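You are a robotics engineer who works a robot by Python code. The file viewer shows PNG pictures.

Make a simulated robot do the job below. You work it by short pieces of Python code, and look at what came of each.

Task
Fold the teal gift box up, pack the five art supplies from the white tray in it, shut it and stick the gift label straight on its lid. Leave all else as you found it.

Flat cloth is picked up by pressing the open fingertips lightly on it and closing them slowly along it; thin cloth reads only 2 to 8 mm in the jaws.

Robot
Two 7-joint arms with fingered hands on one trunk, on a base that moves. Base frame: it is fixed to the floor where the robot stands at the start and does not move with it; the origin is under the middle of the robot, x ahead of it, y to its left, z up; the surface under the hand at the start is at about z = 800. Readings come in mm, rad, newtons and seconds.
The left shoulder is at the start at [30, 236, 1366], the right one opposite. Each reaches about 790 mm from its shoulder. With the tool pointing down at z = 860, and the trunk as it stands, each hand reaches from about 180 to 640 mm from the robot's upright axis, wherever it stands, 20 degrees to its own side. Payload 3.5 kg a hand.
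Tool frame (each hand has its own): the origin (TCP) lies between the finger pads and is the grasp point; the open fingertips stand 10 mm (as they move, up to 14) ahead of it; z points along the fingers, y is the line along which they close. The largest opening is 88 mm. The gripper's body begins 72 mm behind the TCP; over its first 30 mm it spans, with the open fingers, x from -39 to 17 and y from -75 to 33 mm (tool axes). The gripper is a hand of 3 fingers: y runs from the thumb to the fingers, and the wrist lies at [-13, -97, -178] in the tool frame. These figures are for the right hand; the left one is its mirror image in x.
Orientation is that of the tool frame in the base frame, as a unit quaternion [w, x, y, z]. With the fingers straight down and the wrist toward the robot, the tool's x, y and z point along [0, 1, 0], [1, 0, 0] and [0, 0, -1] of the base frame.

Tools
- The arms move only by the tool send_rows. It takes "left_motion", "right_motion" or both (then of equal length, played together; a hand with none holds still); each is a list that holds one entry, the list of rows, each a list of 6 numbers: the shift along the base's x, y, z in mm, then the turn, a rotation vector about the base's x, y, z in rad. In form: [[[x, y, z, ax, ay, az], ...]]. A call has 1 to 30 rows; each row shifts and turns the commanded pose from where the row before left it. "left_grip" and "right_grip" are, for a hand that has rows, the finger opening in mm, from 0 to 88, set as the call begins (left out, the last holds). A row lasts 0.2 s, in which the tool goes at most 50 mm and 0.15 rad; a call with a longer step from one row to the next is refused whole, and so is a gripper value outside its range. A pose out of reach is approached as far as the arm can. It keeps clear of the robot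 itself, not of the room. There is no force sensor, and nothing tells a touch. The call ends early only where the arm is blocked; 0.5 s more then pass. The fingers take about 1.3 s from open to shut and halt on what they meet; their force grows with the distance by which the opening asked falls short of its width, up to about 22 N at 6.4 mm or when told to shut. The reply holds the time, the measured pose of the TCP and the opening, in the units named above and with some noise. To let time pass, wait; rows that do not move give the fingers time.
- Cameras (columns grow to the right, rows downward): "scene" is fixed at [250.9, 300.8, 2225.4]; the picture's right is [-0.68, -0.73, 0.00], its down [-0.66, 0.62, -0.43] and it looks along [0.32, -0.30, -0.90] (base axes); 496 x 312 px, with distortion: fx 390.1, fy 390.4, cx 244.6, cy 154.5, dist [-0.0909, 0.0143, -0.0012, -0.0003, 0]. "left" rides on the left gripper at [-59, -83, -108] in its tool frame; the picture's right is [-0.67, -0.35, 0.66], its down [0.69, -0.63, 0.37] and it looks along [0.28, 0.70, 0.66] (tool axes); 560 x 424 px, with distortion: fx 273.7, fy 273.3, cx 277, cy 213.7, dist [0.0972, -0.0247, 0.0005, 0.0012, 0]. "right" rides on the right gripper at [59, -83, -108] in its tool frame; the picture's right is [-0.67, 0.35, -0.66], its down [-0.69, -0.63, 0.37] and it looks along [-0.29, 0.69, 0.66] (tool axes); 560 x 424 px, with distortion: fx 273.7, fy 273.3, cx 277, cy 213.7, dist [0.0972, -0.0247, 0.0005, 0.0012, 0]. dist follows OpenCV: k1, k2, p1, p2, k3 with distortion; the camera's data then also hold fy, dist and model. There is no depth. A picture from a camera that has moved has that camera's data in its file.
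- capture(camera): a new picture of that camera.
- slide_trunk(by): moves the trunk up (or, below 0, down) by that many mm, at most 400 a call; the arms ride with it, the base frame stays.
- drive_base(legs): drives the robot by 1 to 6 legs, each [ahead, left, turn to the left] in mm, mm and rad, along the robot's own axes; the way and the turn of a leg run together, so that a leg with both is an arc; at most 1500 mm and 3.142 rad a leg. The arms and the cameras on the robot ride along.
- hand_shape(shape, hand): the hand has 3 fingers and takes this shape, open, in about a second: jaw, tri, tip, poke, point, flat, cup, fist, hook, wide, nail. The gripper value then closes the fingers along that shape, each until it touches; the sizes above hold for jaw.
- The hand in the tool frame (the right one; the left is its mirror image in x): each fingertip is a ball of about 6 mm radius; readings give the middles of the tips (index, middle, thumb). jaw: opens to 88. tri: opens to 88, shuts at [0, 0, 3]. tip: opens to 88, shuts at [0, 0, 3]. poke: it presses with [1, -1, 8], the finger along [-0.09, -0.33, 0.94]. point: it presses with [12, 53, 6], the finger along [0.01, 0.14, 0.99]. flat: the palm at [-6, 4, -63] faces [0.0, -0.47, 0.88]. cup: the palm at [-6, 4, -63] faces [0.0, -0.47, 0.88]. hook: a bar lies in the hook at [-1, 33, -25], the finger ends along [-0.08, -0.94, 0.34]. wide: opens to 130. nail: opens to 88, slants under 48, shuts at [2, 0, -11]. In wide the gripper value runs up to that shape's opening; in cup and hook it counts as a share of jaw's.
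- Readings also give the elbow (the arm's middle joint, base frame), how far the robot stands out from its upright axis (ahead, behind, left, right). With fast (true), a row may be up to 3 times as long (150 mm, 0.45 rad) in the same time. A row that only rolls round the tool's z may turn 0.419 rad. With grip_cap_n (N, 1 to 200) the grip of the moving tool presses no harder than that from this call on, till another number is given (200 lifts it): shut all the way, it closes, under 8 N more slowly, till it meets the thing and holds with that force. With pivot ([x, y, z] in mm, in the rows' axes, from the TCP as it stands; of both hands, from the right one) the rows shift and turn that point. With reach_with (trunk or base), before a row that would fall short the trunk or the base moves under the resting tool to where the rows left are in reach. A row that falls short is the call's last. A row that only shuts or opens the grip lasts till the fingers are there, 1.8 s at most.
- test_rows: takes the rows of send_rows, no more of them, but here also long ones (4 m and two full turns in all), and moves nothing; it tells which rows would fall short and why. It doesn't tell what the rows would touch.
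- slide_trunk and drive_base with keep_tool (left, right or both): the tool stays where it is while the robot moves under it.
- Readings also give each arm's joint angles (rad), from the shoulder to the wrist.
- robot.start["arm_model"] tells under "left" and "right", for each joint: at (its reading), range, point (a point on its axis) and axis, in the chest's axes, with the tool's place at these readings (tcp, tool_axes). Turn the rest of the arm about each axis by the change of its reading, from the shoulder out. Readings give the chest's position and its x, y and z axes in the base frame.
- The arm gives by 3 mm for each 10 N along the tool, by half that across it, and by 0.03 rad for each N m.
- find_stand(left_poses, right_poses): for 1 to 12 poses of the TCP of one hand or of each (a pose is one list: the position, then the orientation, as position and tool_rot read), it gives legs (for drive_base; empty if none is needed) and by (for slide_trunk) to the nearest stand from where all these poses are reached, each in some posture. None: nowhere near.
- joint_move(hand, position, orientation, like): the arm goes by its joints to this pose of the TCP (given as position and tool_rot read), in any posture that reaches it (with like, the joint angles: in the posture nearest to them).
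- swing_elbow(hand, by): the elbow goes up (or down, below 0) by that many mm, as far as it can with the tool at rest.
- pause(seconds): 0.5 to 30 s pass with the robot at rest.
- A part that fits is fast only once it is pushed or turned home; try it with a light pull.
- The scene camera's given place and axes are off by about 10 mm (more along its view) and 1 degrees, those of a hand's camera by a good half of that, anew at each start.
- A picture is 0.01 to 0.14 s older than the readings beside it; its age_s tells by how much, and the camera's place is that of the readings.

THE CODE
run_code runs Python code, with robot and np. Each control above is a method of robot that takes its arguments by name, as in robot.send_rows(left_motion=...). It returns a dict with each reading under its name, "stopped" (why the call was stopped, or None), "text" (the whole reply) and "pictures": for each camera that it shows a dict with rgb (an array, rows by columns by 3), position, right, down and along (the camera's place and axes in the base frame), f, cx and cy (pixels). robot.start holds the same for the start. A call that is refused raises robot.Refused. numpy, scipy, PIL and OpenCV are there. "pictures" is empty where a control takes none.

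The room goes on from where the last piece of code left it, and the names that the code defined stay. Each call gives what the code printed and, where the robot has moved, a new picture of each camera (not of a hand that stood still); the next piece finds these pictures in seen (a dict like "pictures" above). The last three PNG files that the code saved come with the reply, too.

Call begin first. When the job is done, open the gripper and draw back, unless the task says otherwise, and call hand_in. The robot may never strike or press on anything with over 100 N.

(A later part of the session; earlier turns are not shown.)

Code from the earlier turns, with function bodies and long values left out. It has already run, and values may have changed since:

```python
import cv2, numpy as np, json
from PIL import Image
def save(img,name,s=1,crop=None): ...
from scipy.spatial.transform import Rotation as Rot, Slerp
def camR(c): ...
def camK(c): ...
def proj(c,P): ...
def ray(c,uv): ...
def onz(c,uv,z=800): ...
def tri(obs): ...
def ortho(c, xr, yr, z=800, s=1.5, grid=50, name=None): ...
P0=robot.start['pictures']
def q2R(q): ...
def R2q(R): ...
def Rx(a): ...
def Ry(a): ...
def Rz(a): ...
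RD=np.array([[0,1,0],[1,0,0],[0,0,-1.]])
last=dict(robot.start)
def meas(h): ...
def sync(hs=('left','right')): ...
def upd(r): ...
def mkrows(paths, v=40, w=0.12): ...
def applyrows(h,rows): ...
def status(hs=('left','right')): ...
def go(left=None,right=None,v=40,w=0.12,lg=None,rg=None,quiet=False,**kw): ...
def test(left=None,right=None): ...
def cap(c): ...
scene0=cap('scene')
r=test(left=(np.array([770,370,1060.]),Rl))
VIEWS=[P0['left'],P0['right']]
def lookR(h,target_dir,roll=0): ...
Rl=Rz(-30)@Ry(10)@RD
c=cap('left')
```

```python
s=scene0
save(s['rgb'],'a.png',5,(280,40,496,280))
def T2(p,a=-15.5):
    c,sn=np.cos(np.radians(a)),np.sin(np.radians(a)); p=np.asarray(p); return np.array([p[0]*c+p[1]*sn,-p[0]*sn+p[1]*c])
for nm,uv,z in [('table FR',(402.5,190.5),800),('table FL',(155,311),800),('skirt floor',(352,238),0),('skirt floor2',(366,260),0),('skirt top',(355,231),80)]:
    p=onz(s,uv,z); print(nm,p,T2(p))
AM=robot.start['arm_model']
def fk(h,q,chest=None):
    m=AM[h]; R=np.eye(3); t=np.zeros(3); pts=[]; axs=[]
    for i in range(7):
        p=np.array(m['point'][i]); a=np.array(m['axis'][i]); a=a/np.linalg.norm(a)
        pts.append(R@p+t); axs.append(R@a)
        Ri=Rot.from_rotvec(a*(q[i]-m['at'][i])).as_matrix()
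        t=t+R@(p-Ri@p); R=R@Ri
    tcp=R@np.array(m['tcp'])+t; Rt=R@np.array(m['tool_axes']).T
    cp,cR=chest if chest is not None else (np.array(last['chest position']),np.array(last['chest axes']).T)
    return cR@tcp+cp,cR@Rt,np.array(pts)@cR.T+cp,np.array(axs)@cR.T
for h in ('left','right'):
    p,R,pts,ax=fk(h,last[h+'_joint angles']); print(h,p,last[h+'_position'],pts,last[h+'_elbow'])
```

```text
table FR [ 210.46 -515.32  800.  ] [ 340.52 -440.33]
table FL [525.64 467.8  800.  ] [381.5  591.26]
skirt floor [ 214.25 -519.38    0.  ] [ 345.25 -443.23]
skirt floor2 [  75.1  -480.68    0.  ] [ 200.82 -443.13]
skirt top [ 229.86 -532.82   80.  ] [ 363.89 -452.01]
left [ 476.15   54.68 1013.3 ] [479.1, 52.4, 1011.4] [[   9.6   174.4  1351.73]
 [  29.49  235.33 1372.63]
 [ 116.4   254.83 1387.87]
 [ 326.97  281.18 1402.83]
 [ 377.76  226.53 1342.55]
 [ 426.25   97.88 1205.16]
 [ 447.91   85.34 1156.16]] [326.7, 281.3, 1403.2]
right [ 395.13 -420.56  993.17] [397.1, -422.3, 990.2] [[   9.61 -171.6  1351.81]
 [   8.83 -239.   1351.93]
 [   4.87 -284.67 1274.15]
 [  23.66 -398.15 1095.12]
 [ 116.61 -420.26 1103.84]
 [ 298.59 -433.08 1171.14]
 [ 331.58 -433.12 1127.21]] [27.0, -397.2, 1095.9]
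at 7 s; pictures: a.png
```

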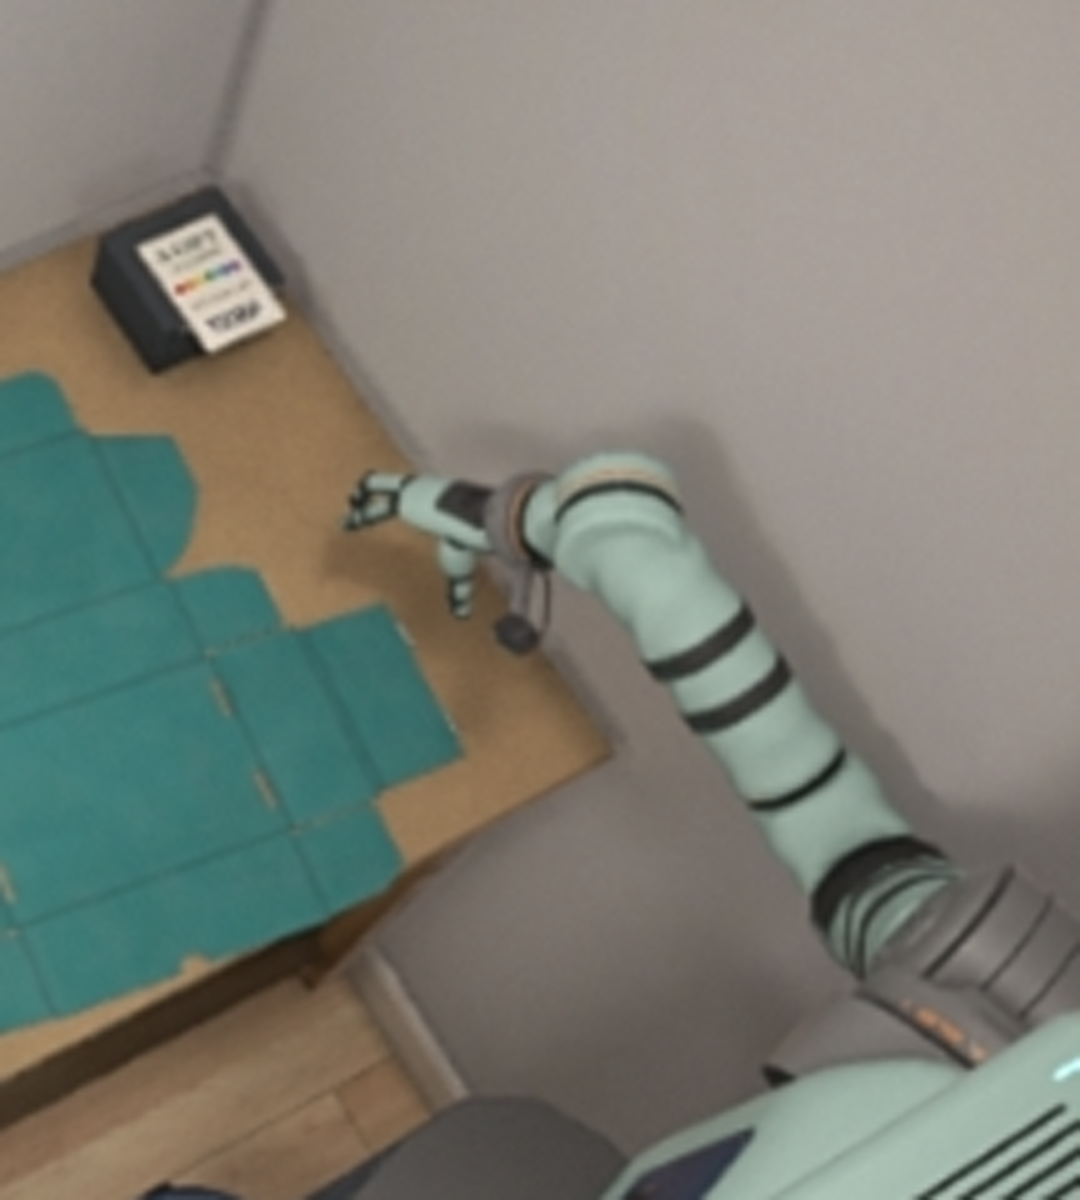

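```python
r=upd(robot.drive_base(legs=[[48,106,0],[0,0,-0.35]])); print(r['text']); sync()
```

```text
t: 9.8
left_position: [517.0, -6.0, 1011.6]
left_tool_rot: [-0.08, 0.936, 0.341, -0.03]
left_gripper_width: 87.6
left_shape: jaw
left_fingertips: [[-5.5, 49.1, 1.8], [9.0, 50.1, 3.0], [-0.4, -50.0, 0.6]]
left_joint angles: [1.67, 0.564, -2.094, 1.597, 1.276, -0.576, 1.37]
left_elbow: [449.3, 259.0, 1402.3]
right_position: [279.6, -424.0, 991.6]
right_tool_rot: [-0.001, 0.819, 0.573, -0.001]
right_gripper_width: 87.7
right_shape: jaw
right_fingertips: [[4.9, 49.2, 1.8], [-9.0, 49.6, 2.4], [0.7, -49.8, 1.2]]
right_joint angles: [-0.042, 0.531, 0.258, 1.881, 1.052, -1.524, 0.375]
right_elbow: [-68.4, -275.2, 1094.9]
trunk travel left (down, up): [-425.0, 30.0]
robot x, y, heading: [48.1, 105.1, -0.348]
stands out: [547.0, 264.0, 353.0, 489.0]
chest position: [23.6, 116.9, 1351.0]
chest axes: [[0.9401, -0.3409, -0.0053], [0.3409, 0.9401, -0.0004], [0.0051, -0.0014, 1.0]]
at 10 s; pictures: scene, right, left
```

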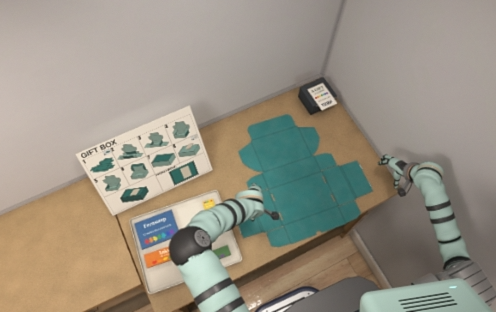

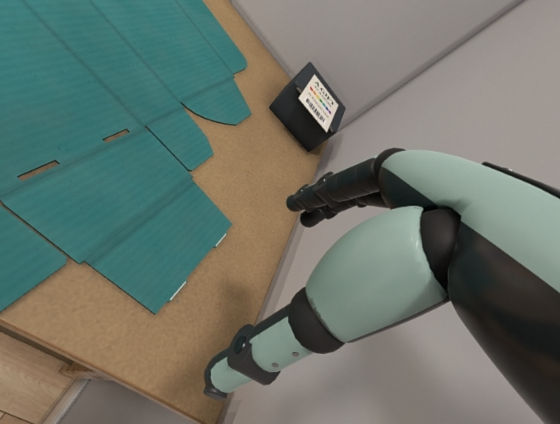

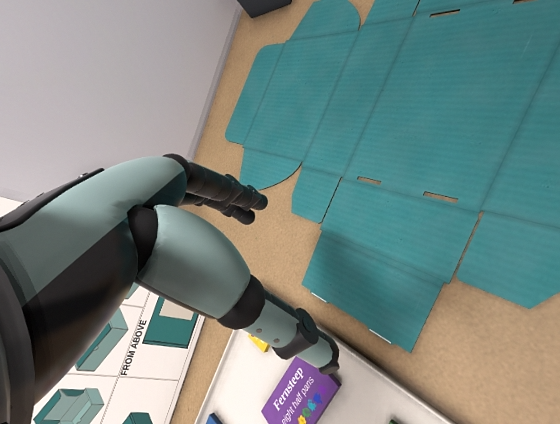

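```python
VL=[VIEWS[0],VIEWS[2],VIEWS[3],seen['left']]; VR=[VIEWS[1],seen['right']]
def safe_go(h,p,R,**kw):
    r=test(**{h:(np.array(p,float),R)})
    if 'every row' not in r['text']:
        print(h,p,r['text'][:300]); return False
    return go(**{h:(p,R)},**kw)
def wallv(h='right'):
    p,R,pts,ax=fk(h,last[h+'_joint angles']); return [round(T2(x)[1]) for x in pts[3:]]
for p,R in [([470,-90,930],Rz(-24)@Ry(15)@RD),([430,-100,960],Rz(10)@Ry(15)@RD),([480,-60,950],Rz(-75)@Ry(0)@RD),([450,-90,1080],Rz(-24)@Ry(25)@Rx(-10)@RD),([520,130,1000],Rz(-50)@RD)]:
    if safe_go('left',p,R): VL.append(cap('left'))
for p,R in [([380,-330,950],Rz(-24)@Ry(15)@RD),([400,-300,930],Rz(15)@Ry(5)@RD),([420,-250,1050],Rz(-24)@Ry(22)@RD),([430,-200,960],Rz(-50)@Ry(10)@RD),([350,-330,980],Rz(20)@RD)]:
    if safe_go('right',p,R): VR.append(cap('right')); print(wallv())
def mont(ims,n,name,s=1):
    ims=[cv2.resize(i,None,fx=s,fy=s,interpolation=cv2.INTER_AREA if s<1 else cv2.INTER_CUBIC) for i in ims]
    H=max(i.shape[0] for i in ims);W=max(i.shape[1] for i in ims)
    out=np.zeros((H*((len(ims)+n-1)//n),W*n,3),np.uint8)
    for k,i in enumerate(ims): out[(k//n)*H:(k//n)*H+i.shape[0],(k%n)*W:(k%n)*W+i.shape[1]]=i
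    Image.fromarray(out).save(name)
mont([c['rgb'] for c in VL[4:]+VR[2:]],4,'a.png',0.6)
```

```text
left pos [468.  -89.5 930.4] err [-2.   0.5  0.4] rerr(deg) [0.1  0.19 0.03] w 87.6 q [ 1.49  0.14 -2.02  1.17  1.48 -0.9   1.8 ]
left pos [ 429.2 -100.9  959.5] err [-0.8 -0.9 -0.5] rerr(deg) [ 0.22 -0.3   0.2 ] w 87.6 q [ 1.61  0.04 -2.01  1.22  1.74 -1.23  2.52]
left pos [478.8 -59.8 948.6] err [-1.2  0.2 -1.4] rerr(deg) [-0.21 -0.14 -0.18] w 87.6 q [ 1.52  0.41 -2.12  1.45  0.65 -0.25  1.4 ]
left pos [ 447.2  -90.1 1079.2] err [-2.8 -0.1 -0.8] rerr(deg) [ 0.15  0.03 -0.22] w 87.6 q [ 1.97  0.3  -2.17  1.46  2.21 -0.67  1.46]
left pos [518.2 132.1 998.9] err [-1.8  2.1 -1.1] rerr(deg) [-0.08  0.22 -0.12] w 87.6 q [ 1.5   1.02 -2.13  1.95  0.43 -0.56  1.8 ]
right pos [ 378.8 -331.9  951.4] err [-1.2 -1.9  1.4] rerr(deg) [0.15 0.16 0.44] w 87.7 q [ 0.29  0.35 -0.02  1.61  0.87 -1.82  0.75]
[-226, -232, -224, -226]
right pos [ 398.3 -301.   931.5] err [-1.7 -1.   1.5] rerr(deg) [ 0.27 -0.14  0.03] w 87.7 q [ 0.27  0.43 -0.11  1.54  1.13 -1.47 -0.04]
[-247, -252, -234, -219]
right pos [ 418.7 -249.2 1052.5] err [-1.3  0.8  2.5] rerr(deg) [-0.06  0.1   0.07] w 87.9 q [ 0.55  0.23 -0.08  1.69  1.22 -2.49  1.31]
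[-185, -173, -136, -138]
right pos [ 427.5 -200.4  960.7] err [-2.5 -0.4  0.7] rerr(deg) [-0.01  0.1   0.41] w 87.9 q [ 0.4   0.21 -0.42  1.66  0.64 -2.04  1.69]
[-174, -137, -50, -64]
right pos [ 348.1 -331.   980.8] err [-1.9 -1.   0.8] rerr(deg) [ 0.12 -0.23 -0.05] w 87.9 q [ 0.21  0.95 -0.37  1.75  1.46 -1.1  -0.05]
[-365, -356, -290, -271]
at 31 s; pictures: scene, right, left, a.png
```

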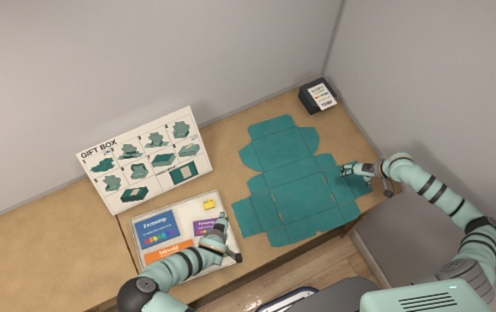

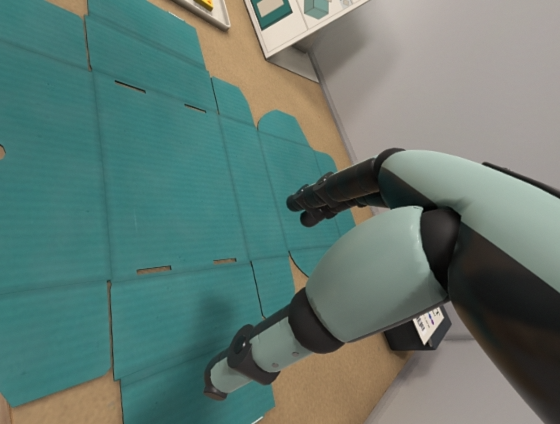

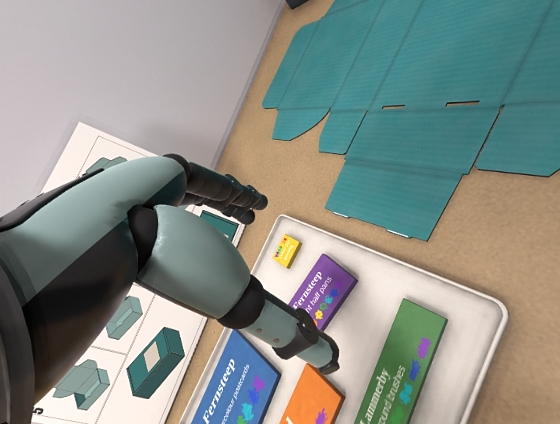

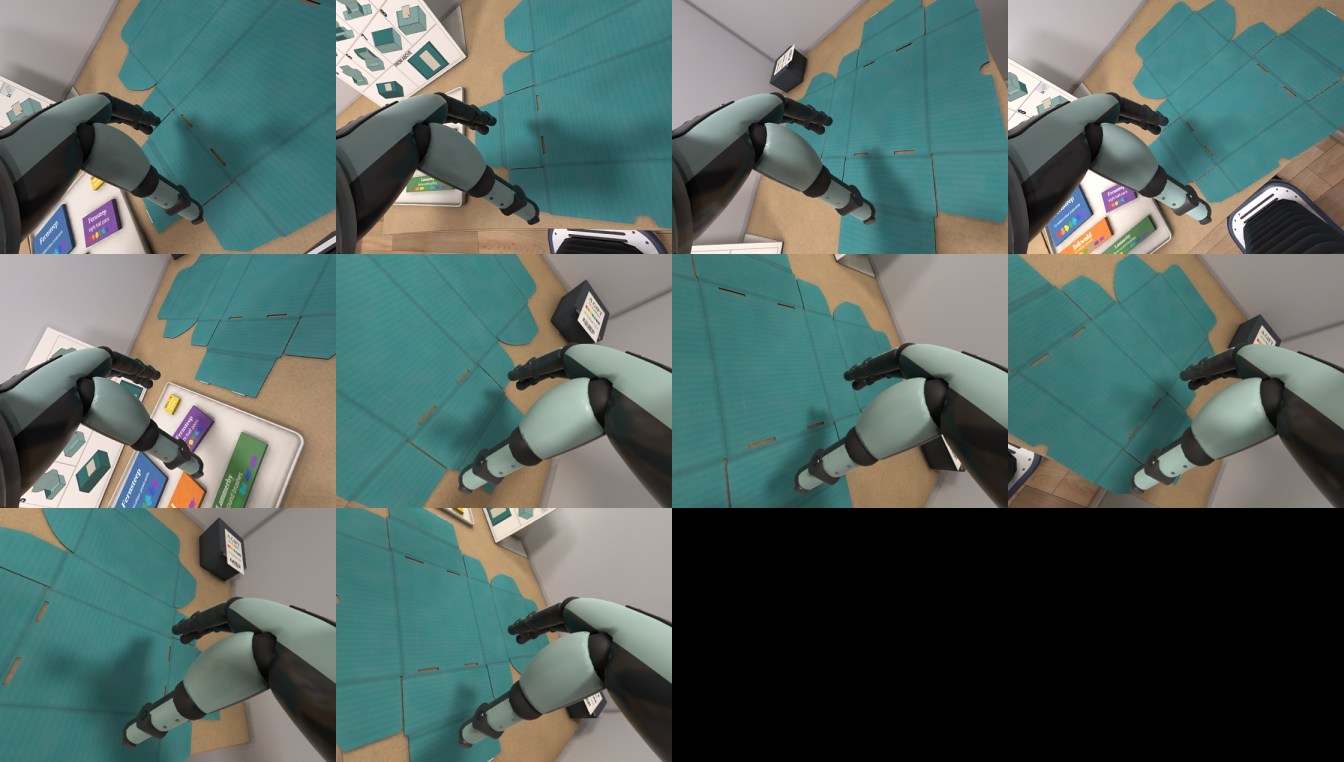

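```python
class Fr:
    def __init__(s,x,y,a,z=0): s.o=np.array([x,y,z],float); s.a=a; s.R=Rz(a)
    def w(s,p): return np.asarray(p,float)@s.R.T+s.o
    def l(s,p): return (np.asarray(p,float)-s.o)@s.R
B=Fr(465,-202,-23.5,800)
def orth(c,F,xr,yr,z=2,s=2,grid=0,name=None,ret_mask=False):
    xs=xr[1]-np.arange(int((xr[1]-xr[0])*s))/s; ys=yr[1]-np.arange(int((yr[1]-yr[0])*s))/s
    X,Y=np.meshgrid(xs,ys,indexing='ij')
    uv=proj(c,F.w(np.stack([X,Y,np.full_like(X,z)],-1))); uv=np.nan_to_num(uv,nan=-10).astype(np.float32)
    im=cv2.remap(c['rgb'],uv[...,0],uv[...,1],cv2.INTER_CUBIC)
    if ret_mask: return im,uv
    if grid:
        ov=im.copy()
        gx=range(int(np.ceil(xr[0]/grid))*grid,int(xr[1])+1,grid); gy=range(int(np.ceil(yr[0]/grid))*grid,int(yr[1])+1,grid)
        for x in gx:
            r=int(round((xr[1]-x)*s)); cv2.line(ov,(0,r),(im.shape[1],r),(255,255,0),1)
        for y in gy:
            q=int(round((yr[1]-y)*s)); cv2.line(ov,(q,0),(q,im.shape[0]),(255,255,0),1)
        im=cv2.addWeighted(im,0.8,ov,0.2,0)
        for x in gx: cv2.putText(im,str(x),(2,int(round((xr[1]-x)*s))-2),0,0.4,(255,60,60),1,cv2.LINE_AA)
        for y in gy: cv2.putText(im,str(y),(int(round((yr[1]-y)*s))+2,12),0,0.4,(255,60,60),1,cv2.LINE_AA)
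    if name: Image.fromarray(im).save(name)
    return im
_=orth(VL[7],B,(-180,400),(-300,300),2,2,50,'a.png')
```

```text
at 31 s; pictures: a.png
```

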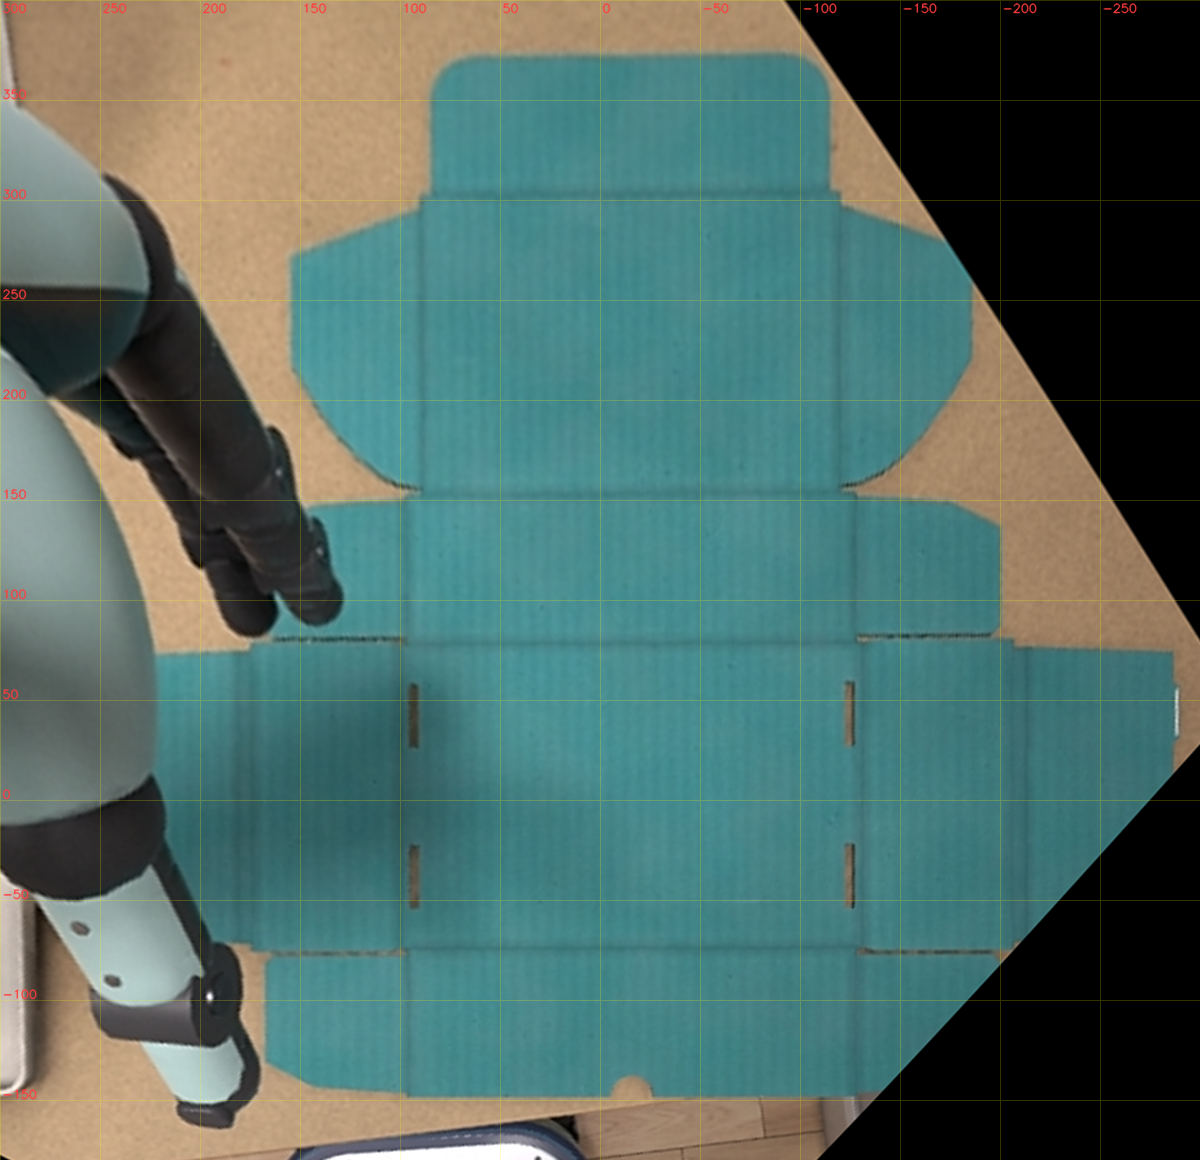

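```python
from scipy.optimize import least_squares
B=Fr(*B.w([2.5,-15.5,0])[:2],-23.5,800)
def teal(im):
    f=im.astype(np.float32)+4; return np.clip((f[...,1]-f[...,0])/(f[...,1]+f[...,0]),-0.1,0.25)
LM={'sLb':(40,109),'sLf':(-40,109),'sRb':(40,-109),'sRf':(-40,-109),'notch':(-143,0),'tuckL':(362,93),'tuckR':(362,-93),'wingL':(270,170),'wingR':(275,-170),
'nkL':(298,104),'nkR':(298,-104),'wkL':(152,108),'wkR':(152,-108),'earKL':(140,176),'earKR':(140,-176),'earFL':(-140,176),'earFR':(-140,-176),
'inLb':(70,270),'inLf':(-70,270),'inRb':(70,-270),'inRf':(-70,-270),'gLb':(77,187),'gLf':(-77,187),'gRb':(77,-187),'gRf':(-77,-187),'cLb':(77,116),'cLf':(-77,116),'cRb':(77,-116),'cRf':(-77,-116)}
allv=[('left',c) for c in VL]+[('right',c) for c in VR]+[('scene',scene0)]
# hand masks (jaw open)
ML=np.zeros((424,560),np.uint8); cv2.fillPoly(ML,[np.array([(0,215),(150,148),(185,150),(272,195),(258,228),(225,222),(262,275),(345,345),(345,380),(320,378),(215,328),(138,290),(40,424),(0,424)])],1)
MR=np.zeros((424,560),np.uint8); cv2.fillPoly(MR,[np.array([(560,180),(400,143),(370,150),(282,195),(300,232),(335,228),(298,285),(200,365),(203,402),(228,404),(345,352),(450,308),(530,424),(560,424)])],1)
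MASK={'left':ML,'right':MR}
CAL={'left':np.zeros(6),'right':np.zeros(6),'scene':np.zeros(6)}
def corr(c,x):
    R=camR(c); d=dict(c); R2=Rot.from_rotvec(x[3:]).as_matrix()@R
    d['position']=np.array(c['position'])+R.T@x[:3]; d['right'],d['down'],d['along']=R2; return d
def patch(h,c,p,r,s=2):
    im,uv=orth(c,B,(p[0]-r,p[0]+r),(p[1]-r,p[1]+r),p[2],s,ret_mask=True)
    H,W=c['rgb'].shape[:2]
    ok=(uv[...,0]>1)&(uv[...,0]<W-2)&(uv[...,1]>1)&(uv[...,1]<H-2)
    if h in MASK: ok&=MASK[h][np.clip(uv[...,1],0,H-1).astype(int),np.clip(uv[...,0],0,W-1).astype(int)]==0
    res=np.sqrt(abs(np.cross(uv[r*s+1,r*s]-uv[r*s,r*s],uv[r*s,r*s+1]-uv[r*s,r*s])))*s
    return teal(im),ok,res
PT={k:np.array([*v,2.]) for k,v in LM.items()}
def match(sr):
    obs=[]
    for k,p in PT.items():
        r=20 if k[0]=='s' else 15
        cand=[]
        for i,(h,c) in enumerate(allv):
            cc=corr(c,CAL[h]); t,ok,res=patch(h,cc,p,r+sr)
            if ok[sr:-sr,sr:-sr].all(): cand.append((res,i,t,cc))
        if len(cand)<3: continue
        cand.sort(key=lambda x:-x[0]); ref=cv2.GaussianBlur(cand[0][2],(0,0),1.5)[2*sr:-2*sr,2*sr:-2*sr]
        for res,i,t,cc in cand:
            m=cv2.matchTemplate(cv2.GaussianBlur(t,(0,0),1.0),ref,cv2.TM_CCOEFF_NORMED); _,mx,_,(u,v)=cv2.minMaxLoc(m)
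            if mx<0.75 or u in(0,m.shape[1]-1) or v in (0,m.shape[0]-1): continue
            du=0.5*(m[v,u-1]-m[v,u+1])/(m[v,u-1]-2*mx+m[v,u+1]); dv=0.5*(m[v-1,u]-m[v+1,u])/(m[v-1,u]-2*mx+m[v+1,u])
            q=p+np.array([-(v+dv-2*sr)/2,-(u+du-2*sr)/2,0])
            obs.append((k,i,proj(cc,B.w(q))))
    return obs
def BA(obs):
    ks=sorted({o[0] for o in obs}); nv=len(allv)
    byv={i:[(ks.index(o[0]),o[2]) for o in obs if o[1]==i] for i in range(nv)}
    def f(x):
        cal={'left':x[:6],'right':x[6:12],'scene':x[12:18]}; pts=x[18:18+3*len(ks)].reshape(-1,3); e=x[18+3*len(ks):].reshape(-1,6); out=[]
        for i,(h,c) in enumerate(allv):
            if not byv[i]: continue
            cc=corr(c,cal[h]+e[i]); out.append(((proj(cc,B.w(pts[[a for a,b in byv[i]]]))-np.array([b for a,b in byv[i]]))/0.5).ravel())
        out+= [x[:6]/[5,5,5,.01,.01,.01],x[6:12]/[5,5,5,.01,.01,.01],x[12:18]/[15,15,25,.02,.02,.02],(e/[.5,.5,.5,.002,.002,.002]).ravel(),(pts[:,2]-pts[:,2].mean())/5]
        return np.nan_to_num(np.concatenate(out))
    x0=np.r_[CAL['left'],CAL['right'],CAL['scene'],np.concatenate([PT[k] for k in ks]),np.zeros(6*nv)]
    sol=least_squares(f,x0,loss='soft_l1',x_scale='jac',max_nfev=25); x=sol.x
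    CAL.update(left=x[:6],right=x[6:12],scene=x[12:18])
    for j,k in enumerate(ks): PT[k]=x[18+3*j:21+3*j]
    print('n',len(obs),'median res px',np.median(abs(sol.fun[:2*len(obs)]))*0.5)
    return x[18+3*len(ks):].reshape(-1,6)
for sr in (14,6,4):
    obs=match(sr); e=BA(obs)
for h in CAL: print(h,CAL[h][:3],np.degrees(CAL[h][3:]))
for k in PT: print(k,PT[k],sum(o[0]==k for o in obs))
print(e[:,:3].std(0),np.degrees(e[:,3:].std(0)))
```

```text
n 193 median res px 0.09077794101298053
n 209 median res px 0.09281279184196478
n 209 median res px 0.09003528028857488
left [ 2.83  1.06 -4.16] [ 0.41 -0.24 -0.55]
right [-1.99  1.03  8.08] [0.28 0.25 0.32]
scene [ -2.63   1.36 -12.71] [-0.01 -0.56 -0.18]
sLb [ 35.13 105.81  -0.78] 13
sLf [-44.79 108.74  -0.64] 11
sRb [  39.17 -113.12   -0.92] 9
sRf [ -37.35 -110.89   -0.66] 7
notch [-147.75    4.16    0.14] 5
tuckL [354.84  88.87  -0.26] 11
tuckR [346.31 -90.32  -0.83] 8
wingL [266.26 159.48   0.13] 10
wingR [ 263.74 -165.18   -0.61] 6
nkL [292.97 100.49  -0.93] 11
nkR [ 289.4  -105.45   -1.37] 9
wkL [143.3  104.65  -1.17] 13
wkR [ 147.43 -106.63   -2.41] 9
earKL [138.44 172.12   0.34] 9
earKR [ 137.13 -176.73    0.36] 5
earFL [-140.  176.    2.] 0
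earFR [-140. -176.    2.] 0
inLb [ 62.44 268.03   0.2 ] 6
inLf [-77.29 273.39  -0.08] 5
inRb [  65.95 -271.71    0.33] 3
inRf [ -70. -270.    2.] 0
gLb [ 77.57 183.55  -0.41] 9
gLf [-80.31 190.28  -0.12] 5
gRb [  76.25 -188.37   -0.43] 6
gRf [ -73.25 -185.97   -0.54] 4
cLb [ 70.61 113.22  -1.48] 12
cLf [-82.17 116.15  -1.26] 9
cRb [  75.39 -118.5    -0.67] 7
cRf [ -73.57 -117.77   -0.99] 7
[0.13 0.18 0.34] [0.04 0.05 0.06]
at 31 s; pictures: none, as the robot has not moved
```

```python
def cap(c):
    r=robot.capture(camera=c); upd(r); d=corr(r['pictures'][c],CAL[c]); d['name']=c; return d
def S(c): 
    d=corr(seen[c],CAL[c]); d['name']=c; return d
CV=[(h,corr(c,CAL[h]+e[i])) for i,(h,c) in enumerate(allv)]
def merged(views,F,xr,yr,z,s):
    acc=0;ws=0
    for h,c in views:
        im,uv=orth(c,F,xr,yr,z,s,ret_mask=True); H,W=c['rgb'].shape[:2]
        ok=(uv[...,0]>1)&(uv[...,0]<W-2)&(uv[...,1]>1)&(uv[...,1]<H-2)
        if h in MASK: ok&=MASK[h][np.clip(uv[...,1],0,H-1).astype(int),np.clip(uv[...,0],0,W-1).astype(int)]==0
        a=np.gradient(uv,axis=0);b=np.gradient(uv,axis=1); res=abs(a[...,0]*b[...,1]-a[...,1]*b[...,0])*s*s
        w=np.minimum(res,4)**2*np.minimum(cv2.distanceTransform(ok.astype(np.uint8),cv2.DIST_L2,3)/(15*s),1)
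        acc=acc+im*w[...,None]; ws=ws+w
    return (acc/(ws[...,None]+1e-9)).astype(np.uint8)
def gridon(im,xr,yr,s,grid=50):
    ov=im.copy()
    gx=range(int(np.ceil(xr[0]/grid))*grid,int(xr[1])+1,grid); gy=range(int(np.ceil(yr[0]/grid))*grid,int(yr[1])+1,grid)
    for x in gx:
        r=int(round((xr[1]-x)*s)); cv2.line(ov,(0,r),(im.shape[1],r),(255,255,0),1)
    for y in gy:
        q=int(round((yr[1]-y)*s)); cv2.line(ov,(q,0),(q,im.shape[0]),(255,255,0),1)
    im=cv2.addWeighted(im,0.8,ov,0.2,0)
    for x in gx: cv2.putText(im,str(x),(2,int(round((xr[1]-x)*s))-2),0,0.4,(255,60,60),1,cv2.LINE_AA)
    for y in gy: cv2.putText(im,str(y),(int(round((yr[1]-y)*s))+2,12),0,0.4,(255,60,60),1,cv2.LINE_AA)
    return im
m=merged(CV[:-1],B,(-200,480),(-380,330),-0.3,2)
Image.fromarray(gridon(m,(-200,480),(-380,330),2)).save('a.png')
```

```text
at 31 s; pictures: a.png
```

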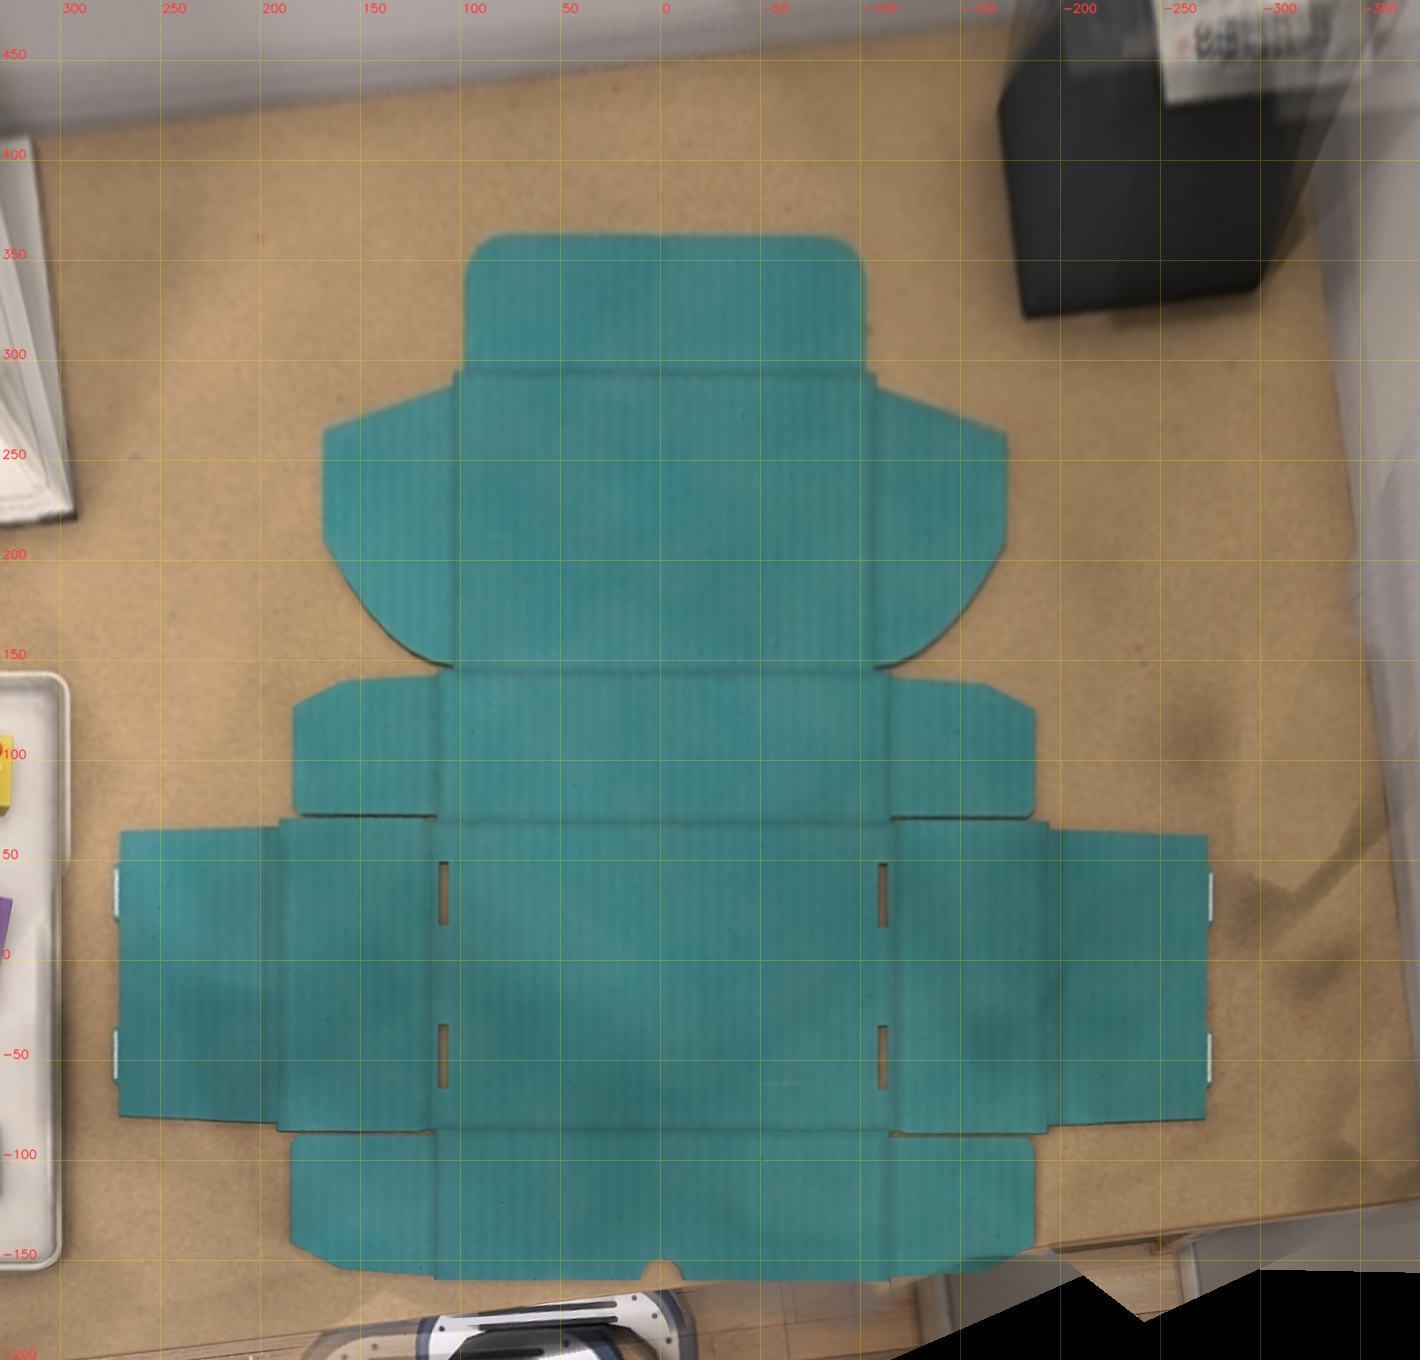

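```python
B=Fr(*B.w([-8,-1.5,0])[:2],-23.8,798.5); print(B.o)
CAMP={'left':np.array([-59,-83,-108.]),'right':np.array([59,-83,-108.])}
CAMR={}
for h in ('left','right'):
    c=cap(h); p,R=meas(h); CAMP[h]=R.T@(c['position']-p); CAMR[h]=camR(c)@R; print(h,CAMP[h],CAMR[h])
def lookpose(h,campos,target,Rnear,uv=None):
    if uv is None: uv=(400,170) if h=='left' else (160,170)
    d=np.array([(uv[0]-277)/273.7,(uv[1]-213.7)/273.3,1]); d=CAMR[h].T@d; d/=np.linalg.norm(d)
    t=np.array(target,float)-campos; t/=np.linalg.norm(t); a=Rnear@d
    ax=np.cross(a,t); R=Rot.from_rotvec(ax/np.linalg.norm(ax)*np.arccos(a@t)).as_matrix()@Rnear
    return np.array(campos)-R@CAMP[h],R
Rr=B.R@Rx(30)@RD; pr=B.w([-20,-30,130])
safe_go('right',pr,Rr)
r=upd(robot.hand_shape(shape='nail',hand='right')); print(r['right_fingertips'],r['right_gripper_width'],r['right_position'])
tgt=pr+Rr@np.array([0,-10,-50]); pl,Rl=lookpose('left',tgt+Rr@np.array([270,40,30]),tgt,B.R@Rz(-60)@RD)
print(B.l(pl),B.R.T@Rl)
print(test(left=(pl,Rl))['text'])
```

```text
[ 453.18 -215.4   798.5 ]
left [ -60.64  -86.91 -109.66] [[-0.66 -0.36  0.66]
 [ 0.69 -0.63  0.35]
 [ 0.29  0.69  0.67]]
right [  57.26  -80.36 -101.52] [[-0.67  0.36 -0.66]
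 [-0.69 -0.63  0.36]
 [-0.29  0.69  0.66]]
right pos [ 419.2 -235.2  930. ] err [-3.57 -0.43  1.5 ] rerr(deg) [0.15 0.03 0.25] w 87.9 q [ 0.16  0.52 -0.33  1.63  0.95 -0.95  0.8 ]
[[1.6, 48.8, 1.4], [-7.8, -3.2, -37.6], [0.7, -49.8, 1.2]] 87.0 [419.1, -235.3, 930.0]
[ 62.54  73.36 204.97] [[ 0.91  0.3  -0.27]
 [ 0.14 -0.86 -0.5 ]
 [-0.38  0.42 -0.83]]
left hand would fall short: row 1 (row 1: the arm is stretched; short by 49.0 mm and 0.175 rad; the last pose is in reach with the trunk moved by -250.0 mm; with reach_with the robot looks for a place from which the rows are in reach)
left fingertips at the last pose, as now bent (base frame): [[529.0, -218.0, 1024.0], [541.0, -222.0, 1018.0], [541.0, -129.0, 981.0]]
at 35 s; pictures: scene, right
```

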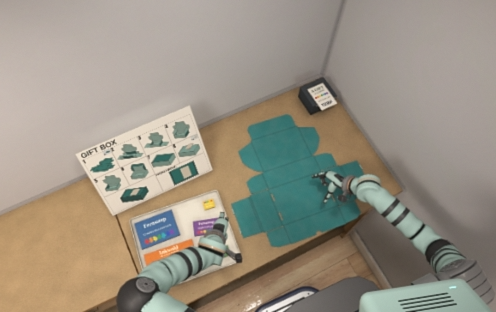

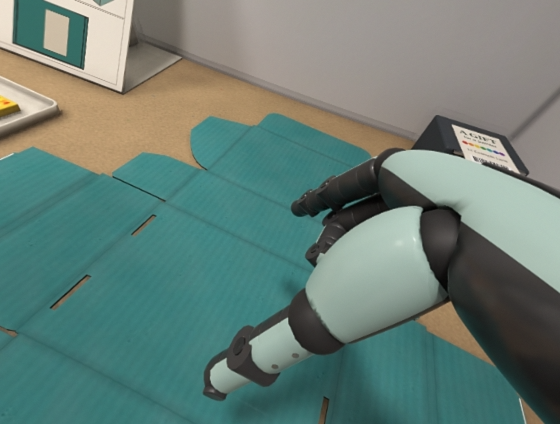

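```python
r=upd(robot.slide_trunk(by=-120,keep_tool='both')); print(r['stopped'],r['chest position'],r['chest axes'],r['stands out']); status()
tgt=pr+Rr@np.array([0,-10,-50])
for off,yaw in [([300,-20,10],-50),([300,-40,10],-40),([300,0,0],-70)]:
    pl,Rl=lookpose('left',tgt+Rr@np.array(off),tgt,B.R@Rz(yaw)@RD,uv=(410,150))
    print(B.l(pl),B.R.T@Rl)
    print(test(left=(pl,Rl))['text'][:200])
```

```text
None [39.3, 109.5, 1228.0] [[0.9385, -0.3396, -0.063], [0.3403, 0.9403, 0.0001], [0.0592, -0.0215, 0.998]] [524.0, 264.0, 490.0, 485.0]
left pos [518.8 130.5 999.6] err [-1.2  0.5 -0.4] rerr(deg) [-0.08  0.22 -0.01] w 87.6 q [ 2.05  1.17 -2.35  2.2   0.75 -0.5   1.67]
right pos [ 420.  -237.2  931.7] err [-2.77 -2.43  3.2 ] rerr(deg) [ 0.13 -0.15  0.27] w 86.9 q [ 0.24  0.64 -0.21  2.01  1.1  -1.35  1.15]
[ 34.76 118.52 226.67] [[ 0.86  0.51 -0.1 ]
 [ 0.42 -0.8  -0.43]
 [-0.3   0.33 -0.9 ]]
every row is in reach
left fingertips at the last pose, as now bent (base frame): [[533.0, -168.0, 1040.0], [546.0, -169.0, 1035.0], [524.0, -75.0, 1007.0]]
[ 18.72 126.81 222.47] [[ 0.79  0.61 -0.11]
 [ 0.5  -0.74 -0.45]
 [-0.35  0.3  -0.88]]
every row is in reach
left fingertips at the last pose, as now bent (base frame): [[527.0, -154.0, 1035.0], [540.0, -153.0, 1029.0], [507.0, -62.0, 1004.0]]
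[ 52.13 103.2  244.64] [[ 0.95  0.31 -0.03]
 [ 0.28 -0.88 -0.39]
 [-0.14  0.36 -0.92]]
every row is in reach
left fingertips at the last pose, as now bent (base frame): [[532.0, -188.0, 1058.0], [546.0, -191.0, 1056.0], [544.0, -96.0, 1023.0]]
at 37 s; pictures: scene
```

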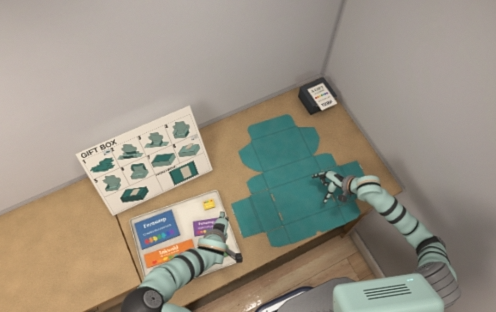

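```python
pl,Rl=lookpose('left',tgt+Rr@np.array([280,-20,10]),tgt,B.R@Rz(-50)@RD,uv=(410,150))
go(left=(pl,Rl))
def grip(h,w,**kw):
    r=upd(robot.send_rows(**{h+'_motion':[[[0,0,0,0,0,0]]],h+'_grip':w},**kw))
    if r['stopped']: print(r['stopped'])
    print(h,'w',r[h+'_gripper_width'],r[h+'_fingertips']); return r
def shape(h,s):
    r=upd(robot.hand_shape(shape=s,hand=h)); print(h,s,r['stopped'],r[h+'_gripper_width'],r[h+'_fingertips']); return r
def toolview(c,h,x=0,yr=(-130,110),zr=(-170,30),s=2):
    p,R=meas(h); ys=yr[0]+np.arange(int((yr[1]-yr[0])*s))/s; zs=zr[0]+np.arange(int((zr[1]-zr[0])*s))/s
    Z,Y=np.meshgrid(zs,ys,indexing='ij'); uv=np.nan_to_num(proj(c,np.stack([np.full_like(Z,x),Y,Z],-1)@R.T+p),nan=-10).astype(np.float32)
    im=cv2.remap(c['rgb'],uv[...,0],uv[...,1],cv2.INTER_CUBIC); im=(255*(im/255.)**0.7).astype(np.uint8); ov=im.copy()
    for y in range(-120,111,20):
        q=int((y-yr[0])*s); cv2.line(ov,(q,0),(q,im.shape[0]),(255,255,0),1)
    for z in range(-160,31,20):
        q=int((z-zr[0])*s); cv2.line(ov,(0,q),(im.shape[1],q),(255,255,0),1)
    im=cv2.addWeighted(im,0.8,ov,0.2,0)
    for y in range(-120,111,40): cv2.putText(im,str(y),(int((y-yr[0])*s),10),0,0.35,(255,0,0),1,cv2.LINE_AA)
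    for z in range(-160,31,40): cv2.putText(im,str(z),(0,int((z-zr[0])*s)),0,0.35,(255,0,0),1,cv2.LINE_AA)
    for t in last[h+'_fingertips']: cv2.circle(im,(int((t[1]-yr[0])*s),int((t[2]-zr[0])*s)),2,(255,0,0),-1)
    return im
ims=[]
for w in (88,40,0):
    grip('right',w); ims.append(toolview(cap('left'),'right'))
shape('right','jaw'); ims.append(toolview(cap('left'),'right'))
grip('right',0); ims.append(toolview(cap('left'),'right'))
shape('right','point'); ims.append(toolview(cap('left'),'right'))
mont(ims,3,'a.png')
```

```text
left pos [ 524.5 -138.3 1013.3] err [-1.93 -1.3  -2.38] rerr(deg) [ 0.05 -0.15 -0.19] w 87.6 q [ 1.82  0.53 -2.1   1.3   0.5   0.5   1.42]
right w 86.9 [[1.6, 48.8, 1.4], [-6.7, -3.2, -39.7], [0.7, -49.8, 1.2]]
right w 40.0 [[1.0, 25.5, -10.8], [-6.7, -3.2, -39.7], [0.9, -25.9, -11.8]]
right w 0.1 [[3.6, 3.6, -9.8], [-6.7, -3.2, -39.7], [2.2, -6.3, -12.2]]
right jaw None 77.8 [[3.2, 46.4, 2.2], [-8.8, 41.1, 4.1], [-0.1, -45.8, 1.6]]
right w 14.5 [[5.5, 40.9, 4.7], [-10.4, 3.0, 3.6], [1.0, -2.0, 2.2]]
right point None 0.1 [[11.3, 54.1, -0.4], [-7.5, -6.1, -45.5], [15.8, 28.4, -22.0]]
at 54 s; pictures: scene, right, left, a.png
```

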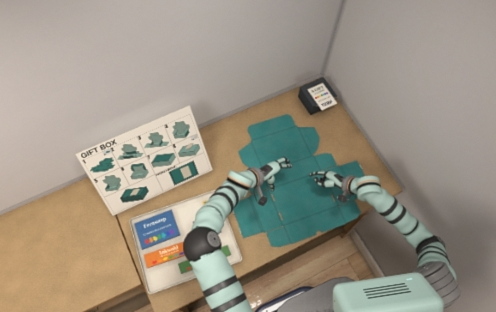

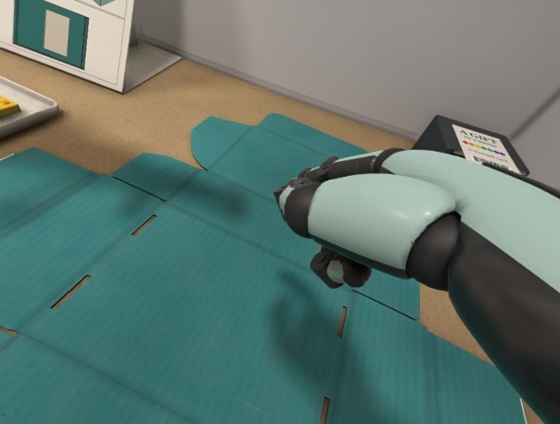

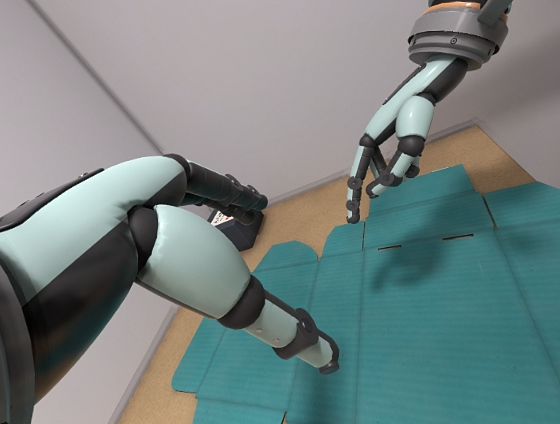

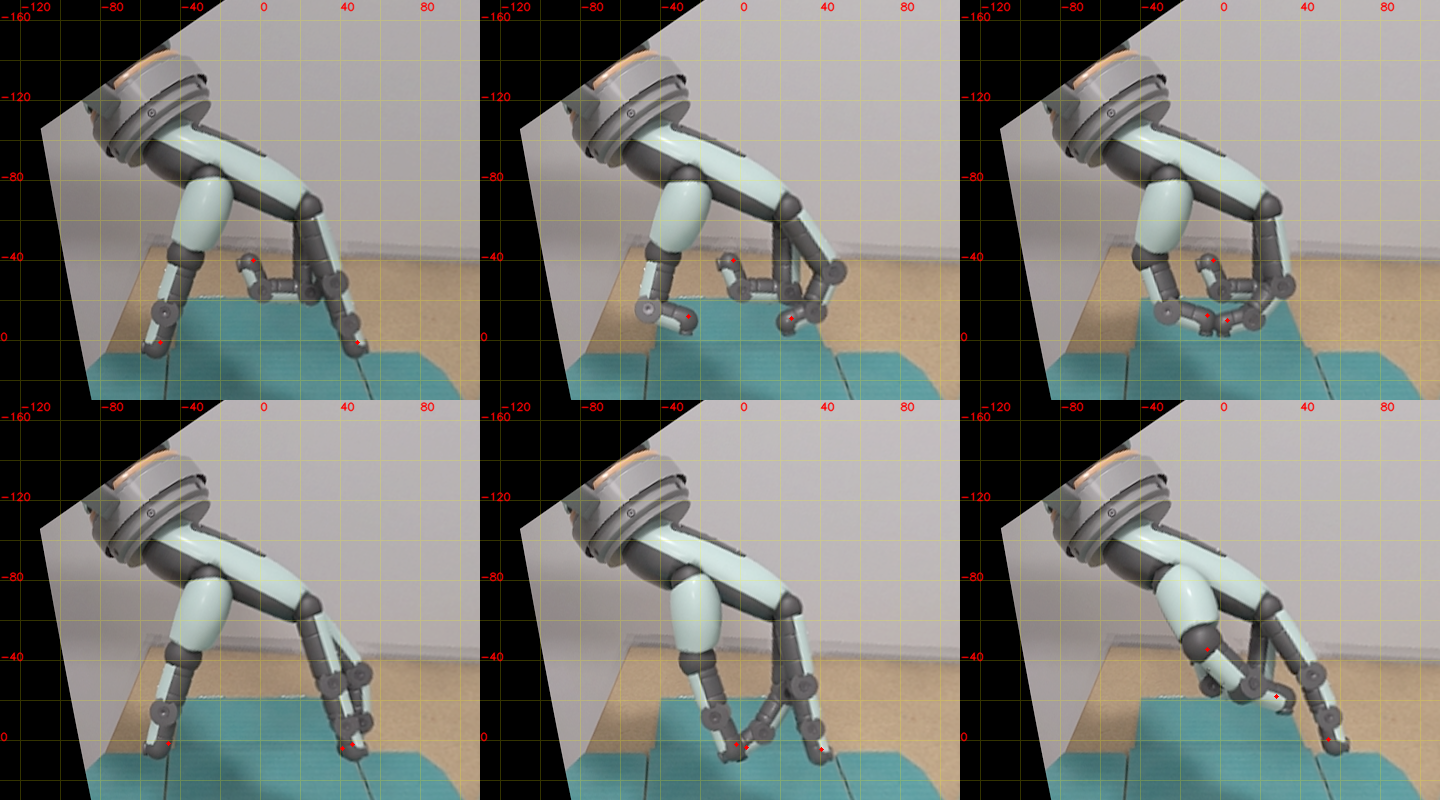

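```python
shape('right','jaw'); grip('right',88); grip('right',88); grip('right',0)
ims=[toolview(cap('left'),'right')]
grip('right',88); shape('right','nail'); grip('right',44)
tgt=pr+Rr@np.array([0,0,-5])
pl,Rl=lookpose('left',tgt+Rr@np.array([170,-25,5]),tgt,B.R@Rz(-50)@RD,uv=(450,130))
print(B.l(pl),[ (Rr.T@(pl+Rl@np.array(t)-pr)) for t in last['left_fingertips']])
print(test(left=(pl,Rl))['text'][:100])
mont(ims,1,'a.png')
```

```text
right jaw None 80.7 [[4.8, 48.9, 2.2], [-8.9, 45.7, 3.8], [2.4, -47.1, 1.6]]
right w 81.4 [[4.4, 48.2, 3.1], [-8.7, 50.0, 2.6], [0.4, -50.1, 0.5]]
right w 81.0 [[4.5, 50.2, 2.4], [-8.7, 50.0, 2.6], [0.4, -50.1, 0.5]]
right w 0.0 [[5.0, 2.2, 3.7], [-8.5, 2.3, 2.7], [-0.1, -6.7, 2.7]]
right w 83.2 [[5.3, 48.7, 1.8], [-8.6, 49.6, 2.2], [0.0, -49.8, 1.0]]
right nail None 83.3 [[0.7, 49.3, 2.2], [-6.9, -1.4, -37.5], [0.0, -49.8, 1.0]]
right w 43.7 [[-0.1, 28.7, -10.6], [-7.5, -2.6, -38.6], [-0.5, -28.5, -12.1]]
[ 61.44  44.86 133.21] [array([ 41.62, 107.22,   0.53]), array([ 45.8 , 119.34,   7.48]), array([87.4 , 50.57, 67.94])]
every row is in reach
left fingertips at the last pose, as now bent (base frame): [[534.0, -245.0, 9
at 68 s; pictures: scene, right, a.png
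```

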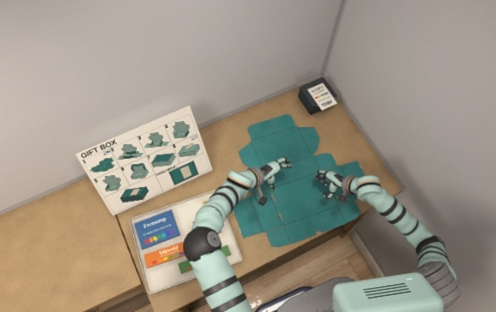

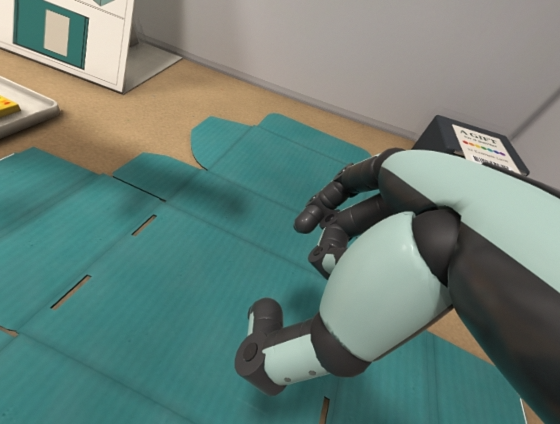

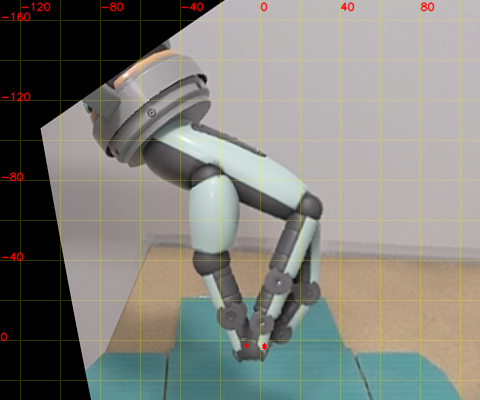

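```python
go(left=(pl,Rl),v=25)
c=cap('left')
def toolzoom(c,h,x,yr,zr,s=8,g=10):
    p,R=meas(h); ys=yr[0]+np.arange(int((yr[1]-yr[0])*s))/s; zs=zr[0]+np.arange(int((zr[1]-zr[0])*s))/s
    Z,Y=np.meshgrid(zs,ys,indexing='ij'); uv=np.nan_to_num(proj(c,np.stack([np.full_like(Z,x),Y,Z],-1)@R.T+p),nan=-10).astype(np.float32)
    im=cv2.remap(c['rgb'],uv[...,0],uv[...,1],cv2.INTER_CUBIC); im=(255*(im/255.)**0.6).astype(np.uint8); ov=im.copy()
    for y in range(yr[0],yr[1],g):
        q=int((y-yr[0])*s); cv2.line(ov,(q,0),(q,im.shape[0]),(255,255,0),1); cv2.putText(im,str(y),(q,10),0,0.35,(255,0,0),1,cv2.LINE_AA)
    for z in range(zr[0],zr[1],g):
        q=int((z-zr[0])*s); cv2.line(ov,(0,q),(im.shape[1],q),(255,255,0),1); cv2.putText(im,str(z),(0,q),0,0.35,(255,0,0),1,cv2.LINE_AA)
    im=cv2.addWeighted(im,0.8,ov,0.2,0)
    for t in last[h+'_fingertips']: cv2.circle(im,(int((t[1]-yr[0])*s),int((t[2]-zr[0])*s)),2,(255,0,0),-1)
    return im
ims=[toolzoom(c,'right',0,(-70,70),(-40,10),7)]
grip('right',20); ims.append(toolzoom(cap('left'),'right',0,(-70,70),(-40,10),7))
mont(ims,1,'a.png')
```

```text
left pos [ 525.8 -200.3  931.6] err [-1.69 -1.15 -0.11] rerr(deg) [-0.22 -0.11  0.05] w 87.6 q [ 1.56  0.33 -1.89  1.09  0.6   0.14  1.34]
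right w 19.9 [[2.5, 15.7, -10.4], [-6.9, -3.5, -39.6], [1.5, -16.8, -12.0]]
at 71 s; pictures: scene, right, left, a.png
```

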